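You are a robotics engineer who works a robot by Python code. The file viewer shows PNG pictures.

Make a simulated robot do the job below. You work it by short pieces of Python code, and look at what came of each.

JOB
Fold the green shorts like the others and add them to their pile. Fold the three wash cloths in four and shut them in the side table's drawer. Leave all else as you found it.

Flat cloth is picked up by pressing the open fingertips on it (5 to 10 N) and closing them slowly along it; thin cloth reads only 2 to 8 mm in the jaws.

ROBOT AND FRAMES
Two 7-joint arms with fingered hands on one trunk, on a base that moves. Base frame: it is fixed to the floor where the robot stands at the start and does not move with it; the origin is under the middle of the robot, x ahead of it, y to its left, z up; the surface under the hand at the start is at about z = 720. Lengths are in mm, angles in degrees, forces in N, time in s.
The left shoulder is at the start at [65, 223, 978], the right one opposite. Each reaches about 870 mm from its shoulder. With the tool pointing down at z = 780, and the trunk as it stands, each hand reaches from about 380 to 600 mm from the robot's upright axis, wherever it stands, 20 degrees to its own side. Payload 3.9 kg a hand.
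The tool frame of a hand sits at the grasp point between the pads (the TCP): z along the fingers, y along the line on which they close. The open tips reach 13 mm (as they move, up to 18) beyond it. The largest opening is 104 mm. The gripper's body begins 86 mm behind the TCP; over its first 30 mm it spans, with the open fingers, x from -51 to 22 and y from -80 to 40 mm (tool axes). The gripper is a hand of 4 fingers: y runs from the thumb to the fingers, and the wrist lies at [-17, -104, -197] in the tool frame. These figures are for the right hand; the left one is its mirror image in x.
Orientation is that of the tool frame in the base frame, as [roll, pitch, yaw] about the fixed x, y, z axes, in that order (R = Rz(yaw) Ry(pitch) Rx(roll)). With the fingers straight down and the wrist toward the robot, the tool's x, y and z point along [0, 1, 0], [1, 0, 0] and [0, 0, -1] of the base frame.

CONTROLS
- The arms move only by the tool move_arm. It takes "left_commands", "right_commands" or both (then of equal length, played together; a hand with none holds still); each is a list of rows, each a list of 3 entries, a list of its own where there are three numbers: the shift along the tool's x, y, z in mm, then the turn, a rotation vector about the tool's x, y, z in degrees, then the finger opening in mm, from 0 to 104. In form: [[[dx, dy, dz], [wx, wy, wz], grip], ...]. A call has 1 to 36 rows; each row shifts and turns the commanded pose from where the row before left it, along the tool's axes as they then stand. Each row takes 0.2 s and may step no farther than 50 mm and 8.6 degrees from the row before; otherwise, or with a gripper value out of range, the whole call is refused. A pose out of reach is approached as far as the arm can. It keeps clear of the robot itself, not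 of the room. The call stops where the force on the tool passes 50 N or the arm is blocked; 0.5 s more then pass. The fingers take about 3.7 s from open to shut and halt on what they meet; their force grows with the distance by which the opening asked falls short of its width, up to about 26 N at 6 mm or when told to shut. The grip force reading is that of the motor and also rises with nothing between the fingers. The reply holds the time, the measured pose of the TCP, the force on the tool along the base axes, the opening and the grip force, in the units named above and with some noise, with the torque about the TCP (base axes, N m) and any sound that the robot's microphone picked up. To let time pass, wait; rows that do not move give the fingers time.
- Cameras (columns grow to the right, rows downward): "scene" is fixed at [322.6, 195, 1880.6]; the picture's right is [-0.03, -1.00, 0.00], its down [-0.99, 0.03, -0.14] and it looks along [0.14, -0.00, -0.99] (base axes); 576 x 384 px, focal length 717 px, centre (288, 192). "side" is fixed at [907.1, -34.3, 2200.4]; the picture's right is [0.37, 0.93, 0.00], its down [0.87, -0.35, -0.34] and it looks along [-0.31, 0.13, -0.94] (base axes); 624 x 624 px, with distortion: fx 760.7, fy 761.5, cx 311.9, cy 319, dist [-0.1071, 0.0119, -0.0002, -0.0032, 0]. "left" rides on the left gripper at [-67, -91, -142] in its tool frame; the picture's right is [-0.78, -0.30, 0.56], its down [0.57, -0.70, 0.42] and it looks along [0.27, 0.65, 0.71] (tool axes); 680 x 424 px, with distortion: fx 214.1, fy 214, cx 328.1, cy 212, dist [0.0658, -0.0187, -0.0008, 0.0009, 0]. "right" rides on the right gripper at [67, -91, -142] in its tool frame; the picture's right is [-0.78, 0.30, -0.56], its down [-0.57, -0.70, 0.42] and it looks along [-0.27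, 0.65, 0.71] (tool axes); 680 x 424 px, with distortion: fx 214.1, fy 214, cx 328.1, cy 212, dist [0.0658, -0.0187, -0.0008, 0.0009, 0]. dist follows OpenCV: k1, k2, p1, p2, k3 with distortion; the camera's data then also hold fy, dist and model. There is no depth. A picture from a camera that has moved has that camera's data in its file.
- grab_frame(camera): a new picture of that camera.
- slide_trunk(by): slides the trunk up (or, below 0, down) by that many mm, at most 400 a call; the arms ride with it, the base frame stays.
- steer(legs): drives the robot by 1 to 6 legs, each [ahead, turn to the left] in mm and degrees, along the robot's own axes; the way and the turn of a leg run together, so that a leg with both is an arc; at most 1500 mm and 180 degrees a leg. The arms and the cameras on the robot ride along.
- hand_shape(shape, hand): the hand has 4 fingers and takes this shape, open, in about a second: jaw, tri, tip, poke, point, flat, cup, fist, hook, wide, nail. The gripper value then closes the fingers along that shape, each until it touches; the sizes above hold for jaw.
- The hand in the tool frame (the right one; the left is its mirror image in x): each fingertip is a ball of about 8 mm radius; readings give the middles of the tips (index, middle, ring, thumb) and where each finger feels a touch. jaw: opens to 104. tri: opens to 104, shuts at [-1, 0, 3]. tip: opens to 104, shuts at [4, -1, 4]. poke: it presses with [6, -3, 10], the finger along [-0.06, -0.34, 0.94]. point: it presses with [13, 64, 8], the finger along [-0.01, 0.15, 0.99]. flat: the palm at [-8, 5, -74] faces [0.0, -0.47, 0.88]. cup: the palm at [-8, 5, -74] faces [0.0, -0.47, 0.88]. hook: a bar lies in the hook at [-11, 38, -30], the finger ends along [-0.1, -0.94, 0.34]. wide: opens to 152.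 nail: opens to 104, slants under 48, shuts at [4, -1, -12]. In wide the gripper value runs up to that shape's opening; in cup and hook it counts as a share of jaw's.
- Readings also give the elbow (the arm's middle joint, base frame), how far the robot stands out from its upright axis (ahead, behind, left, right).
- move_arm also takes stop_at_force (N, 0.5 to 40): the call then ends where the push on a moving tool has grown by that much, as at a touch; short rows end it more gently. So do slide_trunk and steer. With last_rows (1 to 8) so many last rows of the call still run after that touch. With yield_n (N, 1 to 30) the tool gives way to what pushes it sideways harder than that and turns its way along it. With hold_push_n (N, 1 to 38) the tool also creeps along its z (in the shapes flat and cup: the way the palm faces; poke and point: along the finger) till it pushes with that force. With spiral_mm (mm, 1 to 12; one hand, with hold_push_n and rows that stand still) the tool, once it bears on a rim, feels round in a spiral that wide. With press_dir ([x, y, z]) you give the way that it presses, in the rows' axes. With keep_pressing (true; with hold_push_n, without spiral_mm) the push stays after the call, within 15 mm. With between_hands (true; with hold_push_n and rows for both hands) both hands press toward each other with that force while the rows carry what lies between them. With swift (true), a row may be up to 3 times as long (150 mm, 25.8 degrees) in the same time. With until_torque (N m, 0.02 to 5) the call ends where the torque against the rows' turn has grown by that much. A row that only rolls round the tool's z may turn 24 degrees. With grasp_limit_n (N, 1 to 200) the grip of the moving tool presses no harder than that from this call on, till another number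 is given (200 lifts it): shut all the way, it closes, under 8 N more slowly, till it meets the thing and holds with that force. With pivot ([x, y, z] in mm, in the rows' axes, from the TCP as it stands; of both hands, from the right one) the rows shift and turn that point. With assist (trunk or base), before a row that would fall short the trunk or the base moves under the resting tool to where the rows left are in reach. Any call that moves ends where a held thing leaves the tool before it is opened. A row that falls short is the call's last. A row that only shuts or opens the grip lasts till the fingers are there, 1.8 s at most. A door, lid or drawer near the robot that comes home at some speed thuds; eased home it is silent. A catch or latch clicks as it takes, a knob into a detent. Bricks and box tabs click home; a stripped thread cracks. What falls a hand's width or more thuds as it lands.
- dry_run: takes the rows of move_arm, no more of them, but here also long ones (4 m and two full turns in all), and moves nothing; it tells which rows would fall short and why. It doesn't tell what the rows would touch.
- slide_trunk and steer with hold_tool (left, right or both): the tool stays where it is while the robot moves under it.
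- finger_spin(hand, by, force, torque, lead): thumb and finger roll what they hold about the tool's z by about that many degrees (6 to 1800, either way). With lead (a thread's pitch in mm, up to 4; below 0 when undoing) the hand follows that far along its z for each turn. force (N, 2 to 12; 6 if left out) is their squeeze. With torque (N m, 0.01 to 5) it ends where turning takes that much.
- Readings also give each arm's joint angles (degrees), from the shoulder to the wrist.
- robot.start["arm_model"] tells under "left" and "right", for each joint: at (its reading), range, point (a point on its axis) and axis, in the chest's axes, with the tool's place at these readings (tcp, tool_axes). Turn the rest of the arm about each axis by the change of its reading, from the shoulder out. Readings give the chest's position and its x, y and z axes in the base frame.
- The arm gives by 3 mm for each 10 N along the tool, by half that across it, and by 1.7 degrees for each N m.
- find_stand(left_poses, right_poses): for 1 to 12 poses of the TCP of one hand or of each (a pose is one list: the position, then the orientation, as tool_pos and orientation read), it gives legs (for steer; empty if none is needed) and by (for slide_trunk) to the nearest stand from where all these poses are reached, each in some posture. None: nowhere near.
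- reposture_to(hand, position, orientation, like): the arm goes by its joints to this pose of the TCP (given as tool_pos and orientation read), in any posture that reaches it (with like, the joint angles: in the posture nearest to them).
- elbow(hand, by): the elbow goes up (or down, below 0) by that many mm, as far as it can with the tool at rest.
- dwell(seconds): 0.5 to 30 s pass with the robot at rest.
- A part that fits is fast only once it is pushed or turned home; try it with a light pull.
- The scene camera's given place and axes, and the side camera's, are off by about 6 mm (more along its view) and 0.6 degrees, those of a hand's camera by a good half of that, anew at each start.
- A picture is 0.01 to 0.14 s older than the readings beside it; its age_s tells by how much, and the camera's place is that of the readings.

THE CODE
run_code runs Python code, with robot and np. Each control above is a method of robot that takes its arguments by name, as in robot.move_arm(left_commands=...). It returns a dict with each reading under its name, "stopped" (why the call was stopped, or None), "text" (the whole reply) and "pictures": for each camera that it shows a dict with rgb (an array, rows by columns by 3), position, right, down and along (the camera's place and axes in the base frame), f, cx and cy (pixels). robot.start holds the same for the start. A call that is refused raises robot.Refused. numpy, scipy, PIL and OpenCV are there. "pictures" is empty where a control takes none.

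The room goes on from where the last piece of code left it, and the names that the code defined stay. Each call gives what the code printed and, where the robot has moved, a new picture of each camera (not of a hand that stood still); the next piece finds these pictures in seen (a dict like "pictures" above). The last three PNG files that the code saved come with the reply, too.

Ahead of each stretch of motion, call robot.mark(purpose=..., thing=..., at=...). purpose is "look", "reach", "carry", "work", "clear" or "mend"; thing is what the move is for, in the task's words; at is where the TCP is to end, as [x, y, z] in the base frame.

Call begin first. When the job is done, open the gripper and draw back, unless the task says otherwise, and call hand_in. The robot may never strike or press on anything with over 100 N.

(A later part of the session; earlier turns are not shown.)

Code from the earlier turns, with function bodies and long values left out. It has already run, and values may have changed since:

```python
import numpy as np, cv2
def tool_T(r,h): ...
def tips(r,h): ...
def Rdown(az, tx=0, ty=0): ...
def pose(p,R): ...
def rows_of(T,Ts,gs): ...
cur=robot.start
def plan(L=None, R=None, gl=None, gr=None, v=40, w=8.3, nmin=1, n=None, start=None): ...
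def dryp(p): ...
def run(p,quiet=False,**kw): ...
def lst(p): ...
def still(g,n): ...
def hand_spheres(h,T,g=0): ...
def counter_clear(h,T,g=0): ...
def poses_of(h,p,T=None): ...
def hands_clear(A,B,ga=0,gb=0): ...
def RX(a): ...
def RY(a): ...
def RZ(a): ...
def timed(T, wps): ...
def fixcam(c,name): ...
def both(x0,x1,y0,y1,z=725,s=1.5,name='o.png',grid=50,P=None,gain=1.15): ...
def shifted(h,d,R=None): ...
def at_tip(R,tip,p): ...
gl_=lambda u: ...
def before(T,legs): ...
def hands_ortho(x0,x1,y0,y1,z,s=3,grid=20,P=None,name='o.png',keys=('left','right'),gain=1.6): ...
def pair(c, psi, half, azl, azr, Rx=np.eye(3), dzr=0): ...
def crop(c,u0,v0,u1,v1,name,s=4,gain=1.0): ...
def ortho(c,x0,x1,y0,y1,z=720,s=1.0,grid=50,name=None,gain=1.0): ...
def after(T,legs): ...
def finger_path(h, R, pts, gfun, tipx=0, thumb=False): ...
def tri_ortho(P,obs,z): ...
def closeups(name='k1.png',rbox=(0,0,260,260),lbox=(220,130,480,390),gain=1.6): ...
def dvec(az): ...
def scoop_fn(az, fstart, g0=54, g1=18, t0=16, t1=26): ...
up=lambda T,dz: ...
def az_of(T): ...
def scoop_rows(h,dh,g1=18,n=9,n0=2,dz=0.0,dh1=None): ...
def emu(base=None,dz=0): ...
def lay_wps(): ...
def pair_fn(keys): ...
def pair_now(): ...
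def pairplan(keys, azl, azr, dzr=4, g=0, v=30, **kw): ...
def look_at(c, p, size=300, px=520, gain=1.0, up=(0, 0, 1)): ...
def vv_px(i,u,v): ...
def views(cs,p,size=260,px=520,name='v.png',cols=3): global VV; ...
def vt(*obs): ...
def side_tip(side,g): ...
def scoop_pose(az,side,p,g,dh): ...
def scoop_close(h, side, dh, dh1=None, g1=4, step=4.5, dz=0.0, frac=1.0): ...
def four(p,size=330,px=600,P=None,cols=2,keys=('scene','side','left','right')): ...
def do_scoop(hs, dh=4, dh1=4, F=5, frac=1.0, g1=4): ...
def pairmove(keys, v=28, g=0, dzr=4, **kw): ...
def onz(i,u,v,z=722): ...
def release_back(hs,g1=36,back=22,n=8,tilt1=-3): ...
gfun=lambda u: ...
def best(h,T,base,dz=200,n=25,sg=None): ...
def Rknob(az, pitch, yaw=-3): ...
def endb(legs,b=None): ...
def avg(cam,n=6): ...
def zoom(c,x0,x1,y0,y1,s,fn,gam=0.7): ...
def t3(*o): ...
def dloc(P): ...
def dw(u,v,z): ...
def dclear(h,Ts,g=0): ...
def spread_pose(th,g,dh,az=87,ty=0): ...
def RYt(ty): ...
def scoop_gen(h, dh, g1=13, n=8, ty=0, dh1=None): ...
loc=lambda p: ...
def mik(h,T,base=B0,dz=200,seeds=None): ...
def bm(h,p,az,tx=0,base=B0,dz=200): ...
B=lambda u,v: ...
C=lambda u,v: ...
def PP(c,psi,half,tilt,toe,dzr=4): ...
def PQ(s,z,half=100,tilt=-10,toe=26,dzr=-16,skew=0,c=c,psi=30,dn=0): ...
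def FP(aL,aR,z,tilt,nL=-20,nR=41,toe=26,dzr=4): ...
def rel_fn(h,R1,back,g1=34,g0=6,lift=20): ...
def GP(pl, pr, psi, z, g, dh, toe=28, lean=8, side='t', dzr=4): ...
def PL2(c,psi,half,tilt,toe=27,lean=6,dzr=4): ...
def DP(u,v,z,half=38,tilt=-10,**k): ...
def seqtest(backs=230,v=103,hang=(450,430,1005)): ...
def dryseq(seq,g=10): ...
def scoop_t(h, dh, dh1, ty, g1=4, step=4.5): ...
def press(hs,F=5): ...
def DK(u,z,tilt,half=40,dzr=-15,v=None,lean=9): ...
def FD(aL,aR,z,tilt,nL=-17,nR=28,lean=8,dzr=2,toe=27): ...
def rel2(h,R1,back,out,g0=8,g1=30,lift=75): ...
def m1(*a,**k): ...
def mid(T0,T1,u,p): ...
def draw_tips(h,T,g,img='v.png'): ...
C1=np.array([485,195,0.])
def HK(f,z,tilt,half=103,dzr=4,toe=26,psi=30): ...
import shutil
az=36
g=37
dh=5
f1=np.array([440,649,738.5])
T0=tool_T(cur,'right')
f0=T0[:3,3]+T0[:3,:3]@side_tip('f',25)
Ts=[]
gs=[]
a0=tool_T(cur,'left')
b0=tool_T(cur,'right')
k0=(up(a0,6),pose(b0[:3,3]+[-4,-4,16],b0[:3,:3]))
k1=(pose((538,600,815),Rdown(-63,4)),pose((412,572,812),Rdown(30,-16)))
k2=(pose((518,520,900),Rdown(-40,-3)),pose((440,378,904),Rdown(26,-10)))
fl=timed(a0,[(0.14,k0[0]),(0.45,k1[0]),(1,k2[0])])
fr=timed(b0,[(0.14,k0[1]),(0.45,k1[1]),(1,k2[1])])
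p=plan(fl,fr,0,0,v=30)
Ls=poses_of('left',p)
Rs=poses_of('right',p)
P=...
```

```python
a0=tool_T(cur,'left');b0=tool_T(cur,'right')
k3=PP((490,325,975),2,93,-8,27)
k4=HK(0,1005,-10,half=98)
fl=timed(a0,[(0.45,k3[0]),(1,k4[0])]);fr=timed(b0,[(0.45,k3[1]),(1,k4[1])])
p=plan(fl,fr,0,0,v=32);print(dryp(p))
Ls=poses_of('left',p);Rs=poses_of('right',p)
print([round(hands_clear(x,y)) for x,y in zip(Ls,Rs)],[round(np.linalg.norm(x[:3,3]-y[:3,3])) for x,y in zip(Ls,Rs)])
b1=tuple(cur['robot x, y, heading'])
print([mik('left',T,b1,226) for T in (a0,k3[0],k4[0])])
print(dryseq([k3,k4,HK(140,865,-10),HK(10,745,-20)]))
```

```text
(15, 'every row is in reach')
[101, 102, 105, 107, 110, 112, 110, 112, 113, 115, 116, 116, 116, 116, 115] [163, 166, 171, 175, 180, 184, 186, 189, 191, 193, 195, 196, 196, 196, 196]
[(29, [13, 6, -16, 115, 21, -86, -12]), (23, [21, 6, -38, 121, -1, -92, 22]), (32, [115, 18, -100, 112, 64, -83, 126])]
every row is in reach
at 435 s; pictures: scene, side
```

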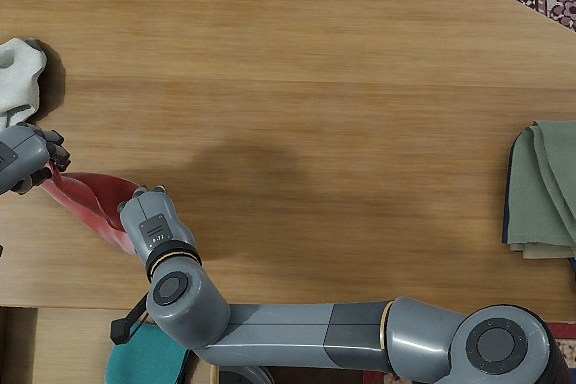

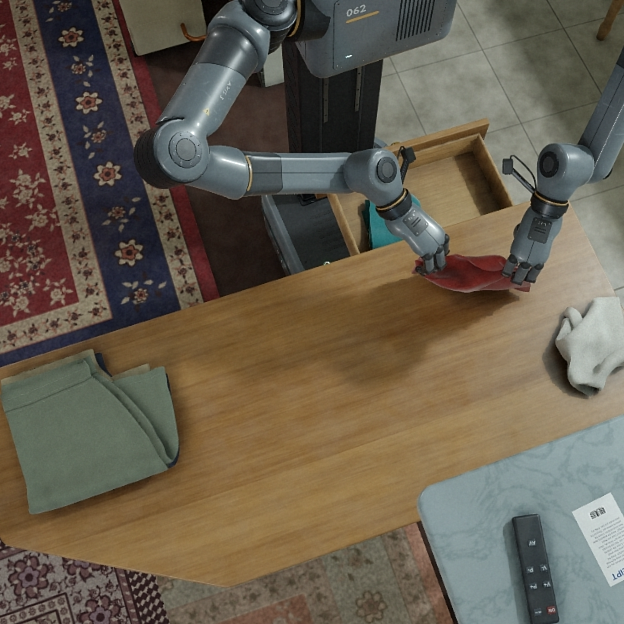

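```python
pts=[a0[:3,3],vt((2,290,838),(3,895,785))[0],vt((2,345,862),(3,920,820))[0],vt((2,395,902),(3,955,950))[0],b0[:3,3]]
print(pts,sum(np.linalg.norm(pts[i+1]-pts[i]) for i in range(4)))
print(vt((2,345,862),(3,920,820)),vt((2,395,902),(3,955,950)))
print('corners',vt((2,137,985),(3,808,868)),onz(3,975,1098,730),vt((3,975,1098),(2,455,930)),vt((2,137,985),(1,775,181)))
```

```text
[array([517.9, 520.8, 900.3]), array([479.7, 475.9, 911.2]), array([461.1, 457.3, 903.6]), array([441.7, 423.5, 842.2]), array([440. , 379.1, 902. ])] 234.5548941818967
(array([461.1, 457.3, 903.6]), array([8., 8.])) (array([441.7, 423.5, 842.2]), array([5., 5.]))
corners (array([527.2, 591.5, 771.5]), array([6.3, 6.3])) [417.2 384.8 730. ] (array([399.1, 383.9, 791. ]), array([4.6, 4.6])) (array([533. , 599. , 744.8]), array([2.3, 2.3]))
at 435 s; pictures: none, as the robot has not moved
```

```python
robot.mark(purpose='carry',thing='red wash cloth',at=lst(k4[0][:3,3]))
r=run(p)
P={k:avg(k,2) for k in ('scene','side','left','right')}
four(np.r_[C1[:2],880],size=400,px=600,P=P)
```

```text
t 438.2 stopped None base [-25.8, 435.0, -0.3] chest z 1204.9
l [436.0, 278.7, 1003.7] az 4 z [0.16, 0.09, -0.98] F [1.3, -1.3, 0.1] open 5.6 gf 26.5 q [134, 13, -112, 113, 76, -66, 133] el [272, 546, 1407]
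r [534.3, 109.8, 1009.7] az 56 z [0.15, 0.09, -0.98] F [-0.9, 2.1, -0.9] open 4.6 gf 25.9 q [100, 98, -109, 108, 140, -36, -56] el [136, -49, 1314]
   left joints allow a turn about the tool's z of : [110.0, 0.0]
   right joints allow a turn about the tool's z of : [10.0, -150.0]
at 439 s; pictures: scene, right, left, side, v.png
```

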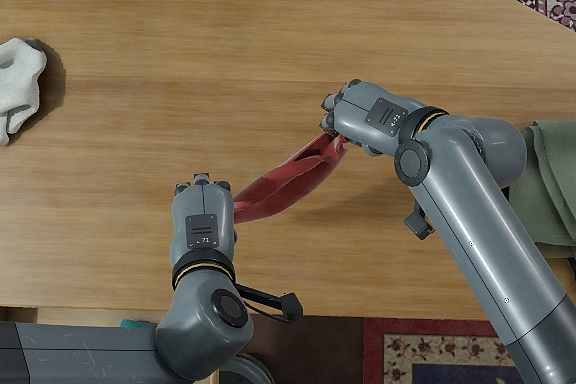

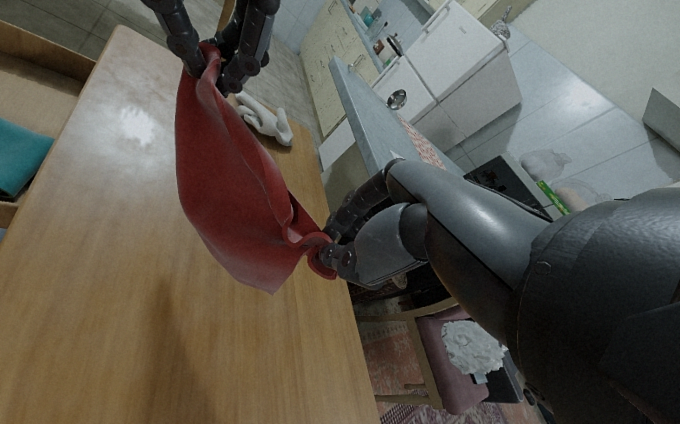

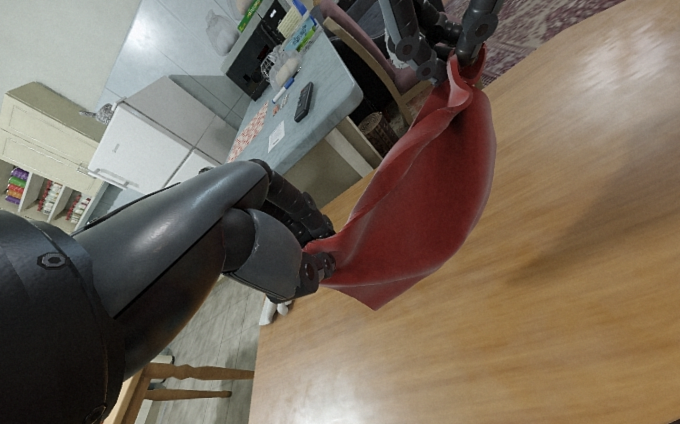

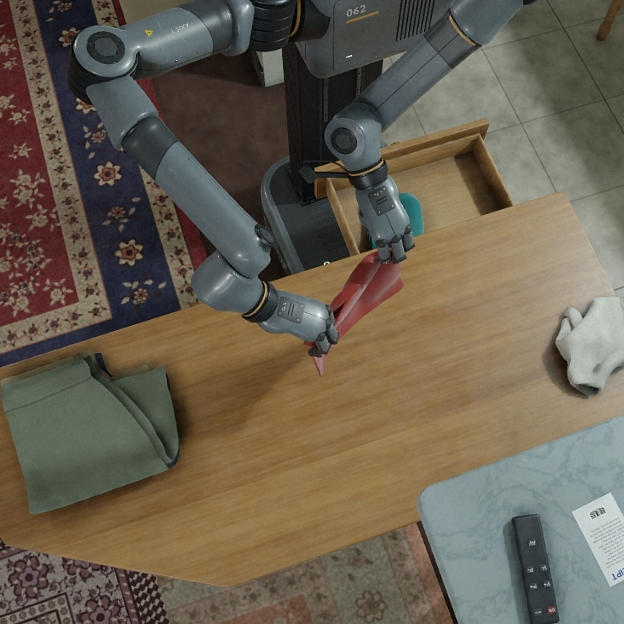

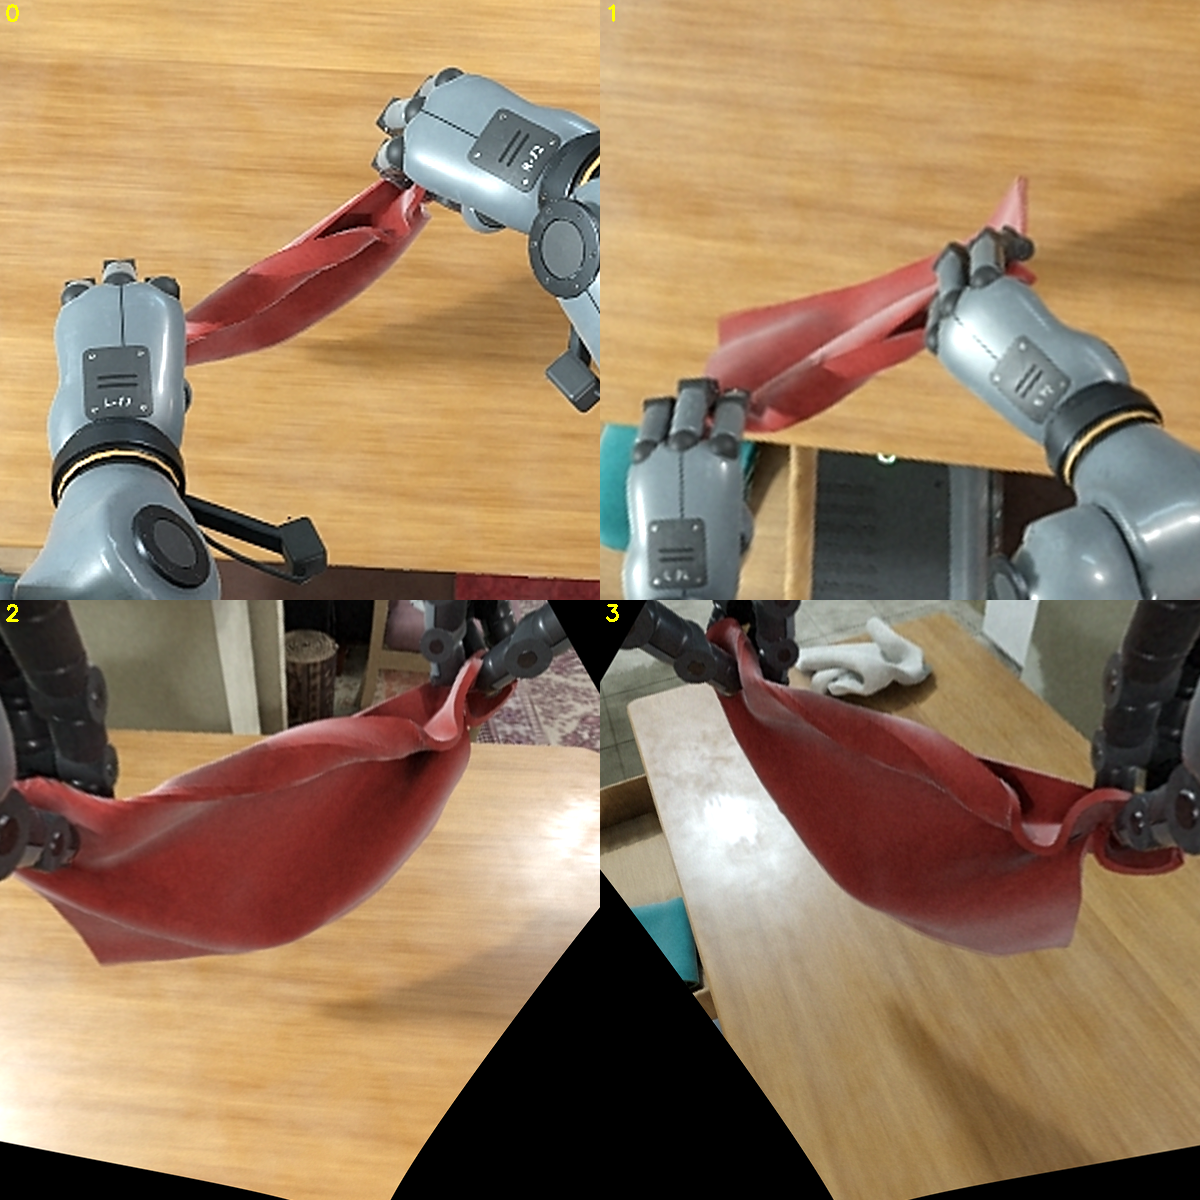

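```python
cl,e1=vt((2,101,963),(1,720,320));cr,e2=vt((3,1070,946),(1,1022,176));print(cl,e1,cr,e2,np.linalg.norm(cl-cr))
print('belly',vt((2,260,950),(0,280,345)))
for h in('left','right'):print(cur[h+'_fingertips'])
four(tool_T(cur,'right')[:3,3]-[0,0,15],size=130,px=500,P=P,keys=('side','left','right'),cols=3);shutil.copy('v.png','a.png')
four(tool_T(cur,'left')[:3,3]-[0,0,15],size=130,px=500,P=P,keys=('side','left','right'),cols=3)
```

```text
[452.5 330.  847.5] [2.1 2.1] [569.7 116.  864.3] [0.5 0.5] 244.5691722192313
belly (array([454.4, 214.4, 869.9]), array([6.3, 6.3]))
[[-7.9, 13.2, 4.7], [11.4, 13.2, 3.7], [30.3, 6.1, 0.7], [2.0, -5.2, -0.4]]
[[8.0, 13.5, 5.0], [-11.1, 10.6, 5.2], [-29.6, 4.5, 1.1], [1.1, -5.6, -0.7]]
at 439 s; pictures: a.png, v.png
```

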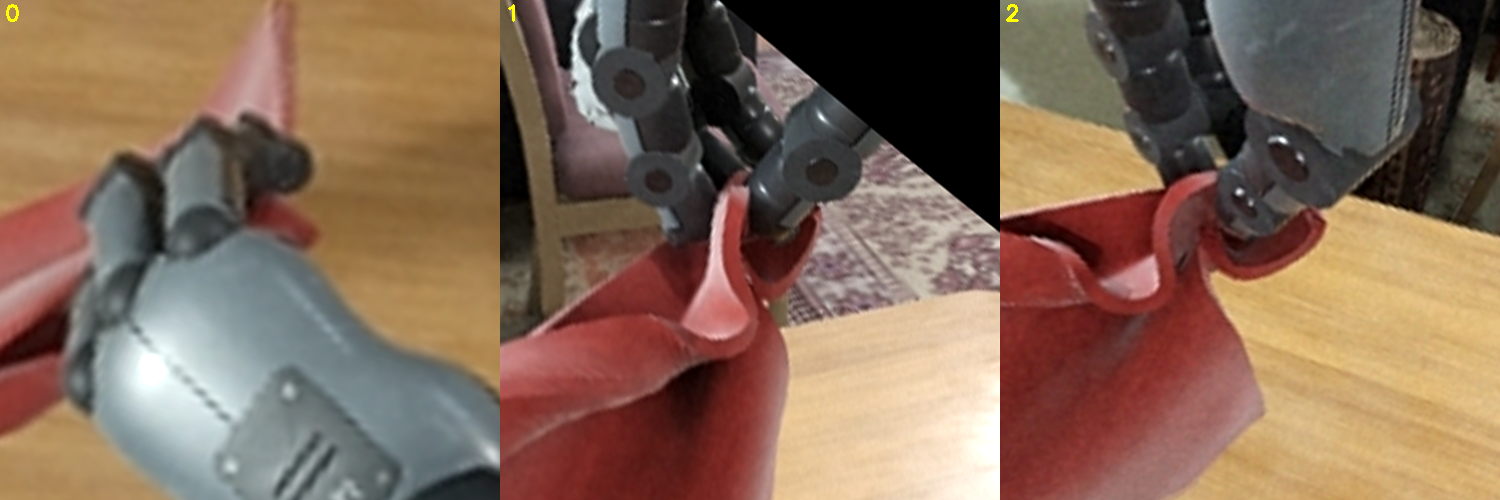

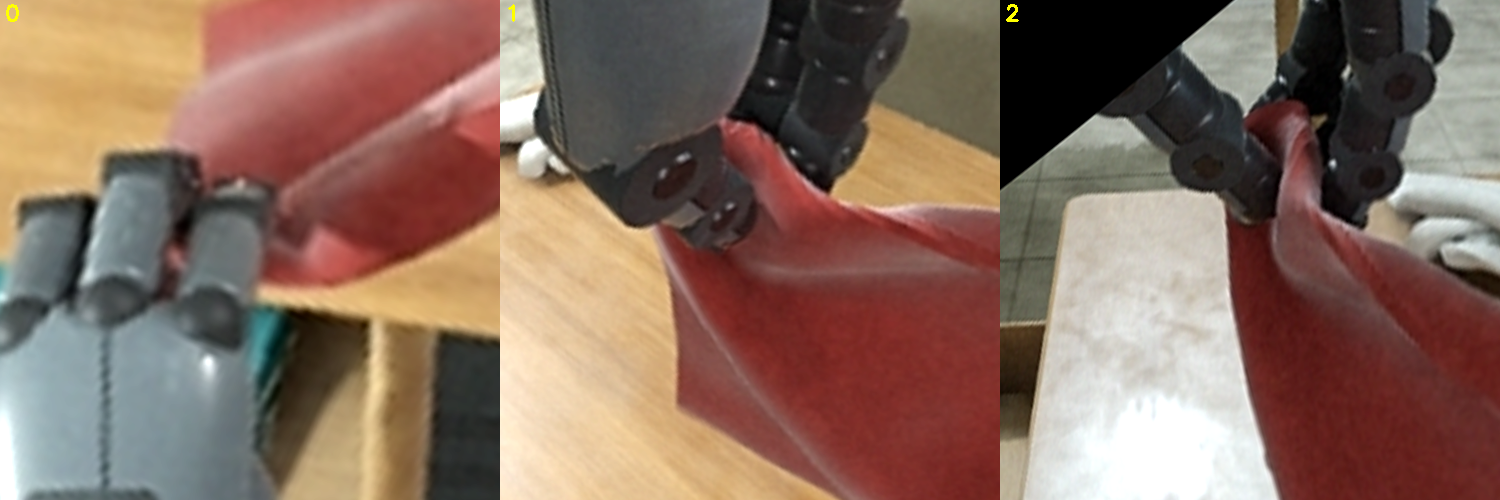

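```python
P={k:avg(k,6) for k in ('scene','side','left','right')}
four(np.array([495,205,920]),size=330,px=800,P=P)
```

```text
at 441 s; pictures: v.png
```

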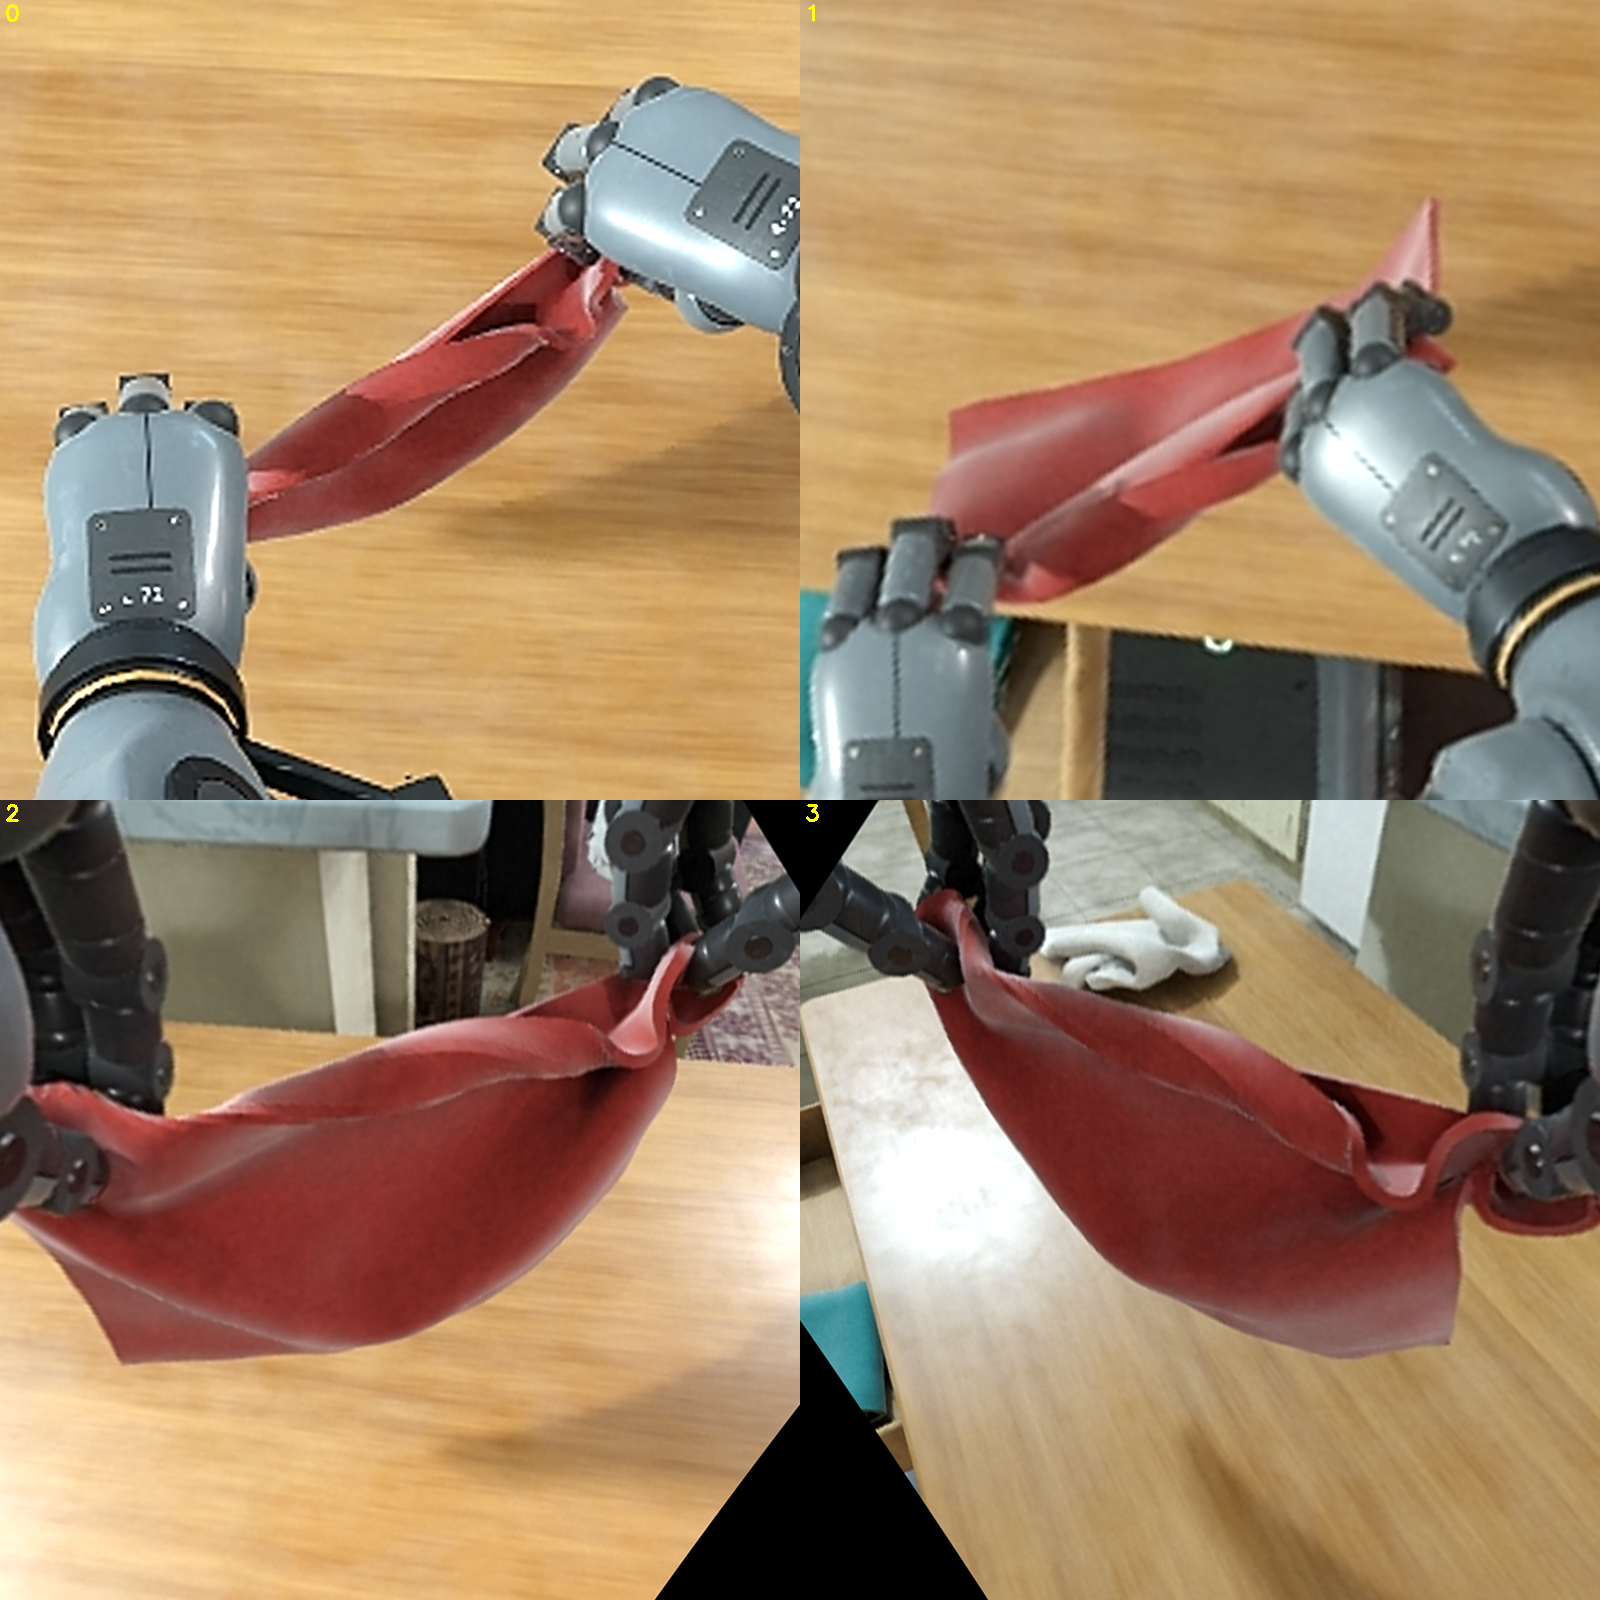

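```python
print('LL',vt((2,122,1362),(1,950,412)))
print('LR',vt((3,1450,1345),(1,1433,198)))
for q in [(60,1258),(40,1238),(20,1218)]: print(q,vt((2,*q),(1,948,460)),vt((2,*q),(1,933,497)))
print('R side',vt((3,1461,1270),(1,1440,280)),vt((3,1457,1225),(2,675,1075)),vt((3,1461,1270),(0,625,305)))
print('U',vt((3,1392,1205),(2,640,1062)),vt((3,1348,1135),(2,608,1040),(0,545,335)))
print('belly',vt((0,405,505),(2,340,1352)),vt((0,405,505),(3,1110,1262)))
print('tip',vt((2,742,985),(1,1452,362)))
print('Lcorner',vt((3,940,890),(2,45,1085)))
```

```text
LL (array([454.5, 336.9, 832.5]), array([1.3, 1.3]))
LR (array([571. , 116.2, 862.6]), array([0.7, 0.7]))
(60, 1258) (array([457.8, 322. , 920.7]), array([9.6, 9.6])) (array([448.6, 319.5, 934. ]), array([3.6, 3.6]))
(40, 1238) (array([459.7, 321.9, 931.6]), array([12.8, 12.8])) (array([450.5, 319.6, 943.9]), array([6.6, 6.6]))
(20, 1218) (array([461.3, 321.6, 942.1]), array([15.7, 15.7])) (array([452.1, 319.5, 953.4]), array([9.5, 9.5]))
R side (array([553.2, 112.8, 932.7]), array([7.6, 7.6])) (array([515.7, 112.3, 983.9]), array([7.8, 7.8])) (array([527.5, 113.3, 964.4]), array([2.8, 2.8]))
U (array([506.7, 126.6, 990. ]), array([2.9, 2.9])) (array([ 504.6,  145. , 1001.4]), array([3.1, 7.2, 4.7]))
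belly (array([452.5, 215.2, 873.5]), array([12.8, 12.8])) (array([452.1, 203.1, 910.5]), array([0.5, 0.5]))
tip (array([539.3,  90.1, 997.6]), array([2.9, 2.9]))
Lcorner (array([ 444.5,  289. , 1023.2]), array([2.9, 2.9]))
at 441 s; pictures: none, as the robot has not moved
```

```python
def HK2(f,z,tilt,dzr=4,dfr=0,half=95,toe=26,psi=30,n=0):
    a,b=PP(C1+f*dvec(psi)+n*dvec(psi+90)+[0,0,z],psi,half,tilt,toe,dzr);b[:3,3]+=dfr*dvec(psi);return a,b
keys=[(0.2,HK2(-45,950,0,-10)),(0.32,HK2(-58,908,7,-20)),(0.46,HK2(-12,886,8,-22)),(0.64,HK2(50,868,3,-18,-6)),(0.84,HK2(112,836,-4,-10,-14)),(1,HK2(150,800,-10,-4,-20))]
a0=tool_T(cur,'left');b0=tool_T(cur,'right')
fl=timed(a0,[(u,k[0]) for u,k in keys]);fr=timed(b0,[(u,k[1]) for u,k in keys])
p=plan(fl,fr,0,0,v=24);print(dryp(p))
Ls=poses_of('left',p);Rs=poses_of('right',p)
print([round(np.linalg.norm(x[:3,3]-y[:3,3])) for x,y in zip(Ls,Rs)],min(counter_clear('right',T) for T in Rs),min(counter_clear('left',T) for T in Ls))
print(dryseq([k for u,k in keys]+[HK2(90,800,-15,0,10),HK2(25,748,-20,4,25)]))
```

```text
(23, 'every row is in reach')
[195, 193, 192, 191, 190, 190, 191, 191, 191, 191, 191, 191, 191, 191, 191, 191, 191, 191, 191, 191, 191, 191, 191] 132.85401741907918 234.40861358305423
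every row is in reach
at 441 s; pictures: scene, side
```

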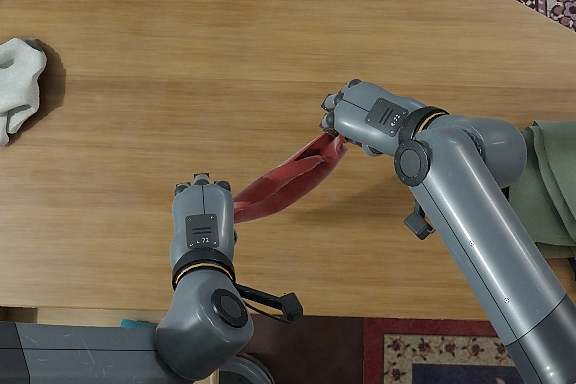

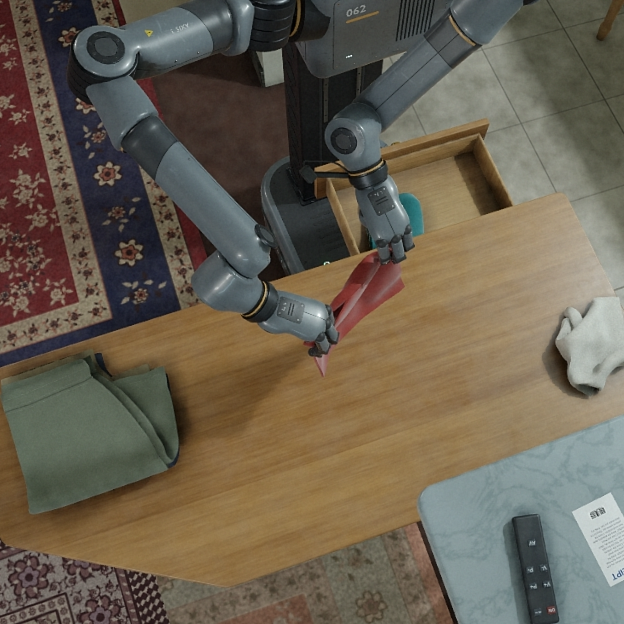

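```python
k=HK2(-58,925,6,-20)
p=plan([k[0]],[k[1]],0,0,v=24);print(dryp(p))
robot.mark(purpose='work',thing='red wash cloth',at=lst(k[0][:3,3]))
r=run(p)
P={k:avg(k,3) for k in ('scene','side','left','right')}
four(np.r_[(C1-45*dvec(30))[:2],830],size=330,px=700,P=P)
```

```text
(7, 'every row is in reach')
t 442.4 stopped None base [-25.8, 435.0, -0.3] chest z 1204.7
l [387.4, 248.2, 925.6] az 4 z [-0.09, -0.05, -1.0] F [0.8, -0.8, -0.2] open 5.4 gf 25.9 q [124, 10, -112, 110, 75, -57, 137] el [301, 542, 1358]
r [482.1, 83.3, 904.6] az 56 z [-0.09, -0.05, -0.99] F [-0.7, 1.1, -0.6] open 4.2 gf 25.9 q [93, 93, -114, 107, 130, -38, -50] el [163, -45, 1299]
   left joints allow a turn about the tool's z of : [180.0, -10.0]
   right joints allow a turn about the tool's z of : [10.0, -150.0]
at 443 s; pictures: scene, right, left, side, v.png
```

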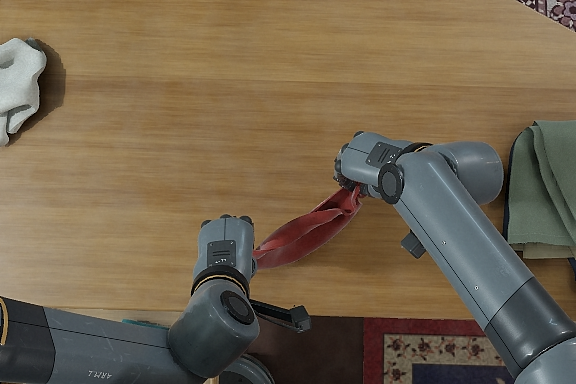

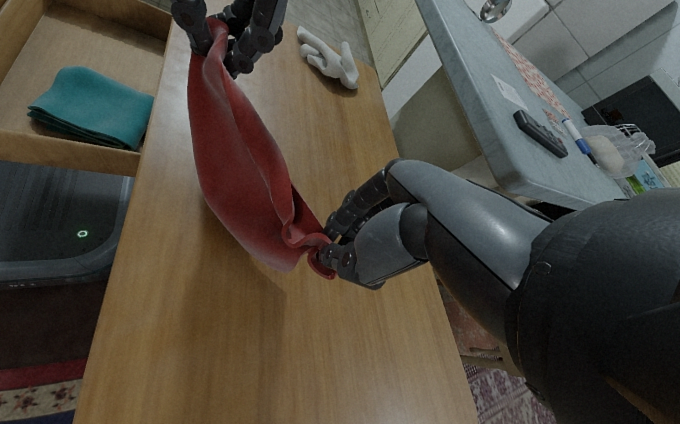

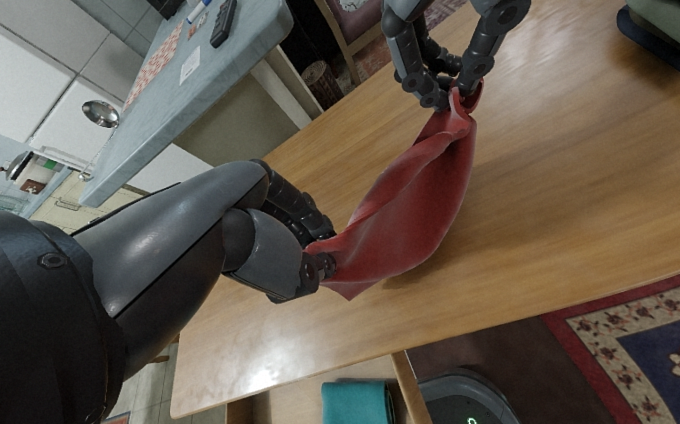

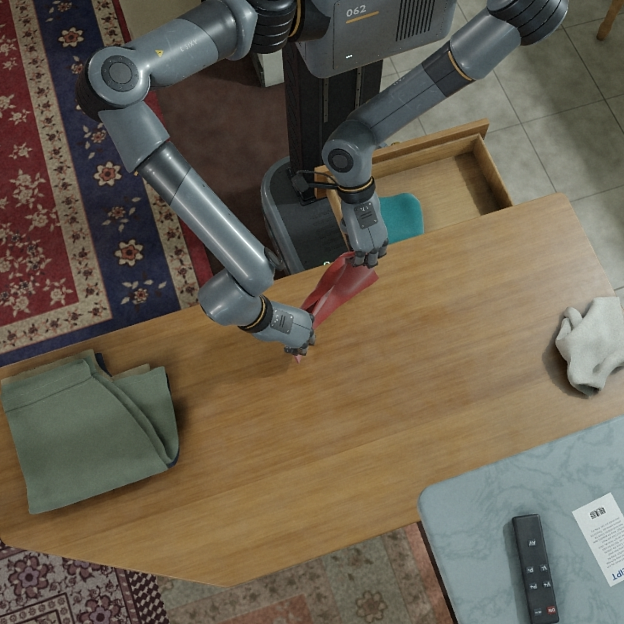

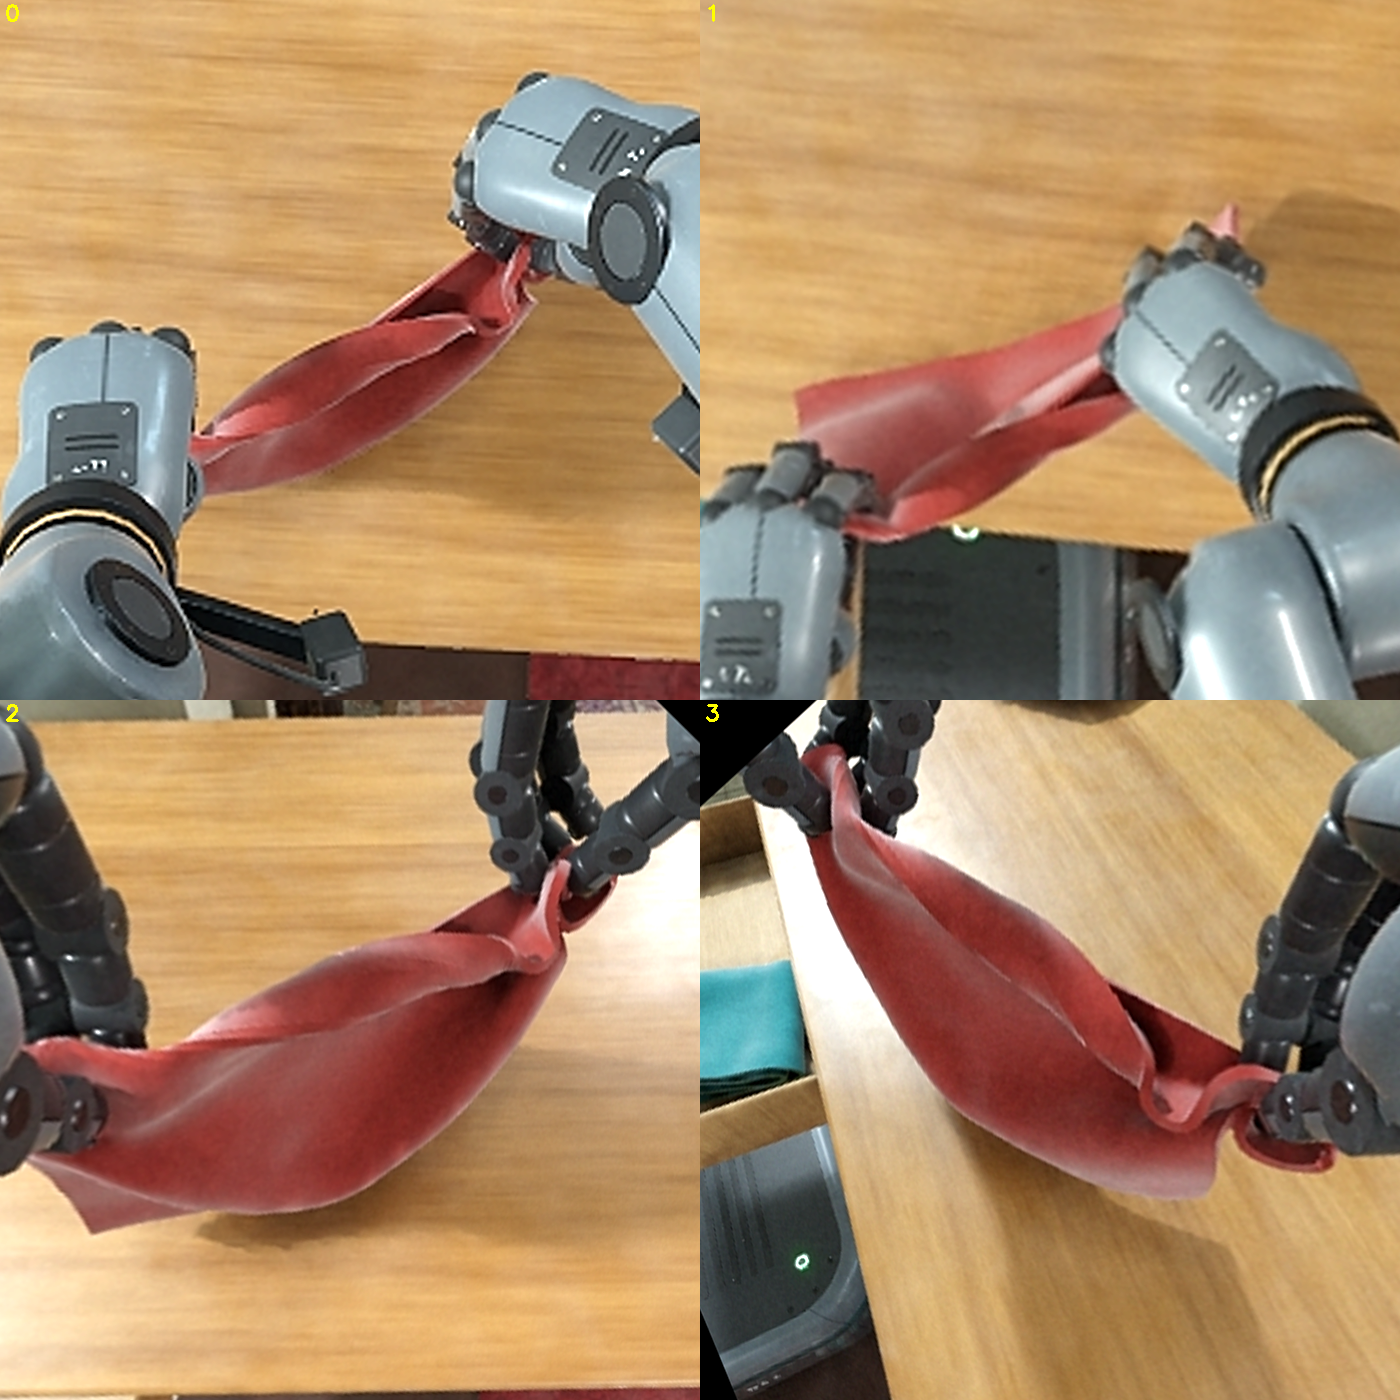

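```python
def fn_(p): 
    d=np.array(p)[:2]-C1[:2];return np.round([d@dvec(30)[:2],d@dvec(120)[:2],p[2]])
q=vt((2,93,1233),(1,795,392));print(q,fn_(q[0]))
for s in [(850,378),(880,370),(910,363),(950,355)]: q=vt((2,200,1212),(1,*s));print(s,q,fn_(q[0]))
for z in (750,770,790): print(z,fn_(onz(1,1232,204,z)),fn_(onz(1,990,347,z)))
for s in [(1205,1197),(1215,1180)]: q=vt((3,*s),(1,1232,204));print(q,fn_(q[0]))
for s in [(330,1200),(400,1165),(450,1118)]: q=vt((2,*s),(3,960,1105));print(q,fn_(q[0]))
print(fn_(tool_T(cur,'left')[:3,3]),fn_(tool_T(cur,'right')[:3,3]))
```

```text
(array([388.4, 317.2, 743.9]), array([0.1, 0.1])) [-23. 154. 744.]
(850, 378) (array([397.3, 274.8, 740. ]), array([14.2, 14.2])) [-36. 113. 740.]
(880, 370) (array([398.9, 268.9, 731.6]), array([6.5, 6.5])) [-38. 107. 732.]
(910, 363) (array([400.4, 262.4, 725. ]), array([1.3, 1.3])) [-40. 101. 725.]
(950, 355) (array([402.1, 253.2, 718.9]), array([11.7, 11.7])) [-43.  92. 719.]
750 [-38. -93. 750.] [-47.  50. 750.]
770 [-34. -98. 770.] [-43.  44. 770.]
790 [ -30. -102.  790.] [-39.  37. 790.]
(array([500.7,  93.2, 756.3]), array([1.3, 1.3])) [-37. -96. 756.]
(array([504.7,  94.2, 771.7]), array([1., 1.])) [-33. -97. 772.]
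(array([394.9, 188.7, 774. ]), array([5.2, 5.2])) [-81.  40. 774.]
(array([392.3, 157.9, 837.1]), array([5.7, 5.7])) [-99.  14. 837.]
(array([393.9, 140.8, 875.5]), array([2.5, 2.5])) [-106.   -1.  876.]
[-58.  95. 926.] [-58. -95. 905.]
at 443 s; pictures: none, as the robot has not moved
```

```python
keys=[(0.17,HK2(-25,904,8,-24,0,n=0)),(0.38,HK2(22,892,7,-26,-3,n=3)),(0.62,HK2(82,870,2,-22,-14,half=94.5,n=8)),(0.85,HK2(132,834,-5,-12,-28,half=94,n=13)),(1,HK2(158,800,-10,-4,-35,half=94,n=15))]
a0=tool_T(cur,'left');b0=tool_T(cur,'right')
fl=timed(a0,[(u,k[0]) for u,k in keys]);fr=timed(b0,[(u,k[1]) for u,k in keys])
p=plan(fl,fr,0,0,v=22);print(dryp(p))
Ls=poses_of('left',p);Rs=poses_of('right',p)
print([round(np.linalg.norm(x[:3,3]-y[:3,3])) for x,y in zip(Ls,Rs)])
if 'every' in dryp(p)[1]:
    robot.mark(purpose='work',thing='red wash cloth',at=lst(keys[-1][1][0][:3,3]))
    r=run(p)
    P={k:avg(k,3) for k in ('scene','side','left','right')}
    four(np.r_[(C1+60*dvec(30)+20*dvec(120))[:2],745],size=360,px=700,P=P)
```

```text
(14, 'every row is in reach')
[191, 191, 192, 192, 192, 192, 191, 191, 191, 190, 190, 191, 191, 191]
t 446.1 stopped None base [-25.8, 435.0, -0.3] chest z 1202.2
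l [566.6, 368.1, 799.3] az 4 z [0.15, 0.09, -0.99] F [0.3, -0.2, 0.2] open 4.8 gf 26.5 q [96, 13, -127, 87, 43, -58, 130] el [351, 606, 1220]
r [631.1, 188.6, 795.9] az 57 z [0.15, 0.08, -0.99] F [0.5, 0.2, -0.6] open 4.3 gf 25.6 q [67, 60, -91, 73, 140, -25, -67] el [277, 23, 1177]
   left joints allow a turn about the tool's z of : [130.0, -70.0]
   right joints allow a turn about the tool's z of : [40.0, -50.0]
at 446 s; pictures: scene, right, left, side, v.png
```

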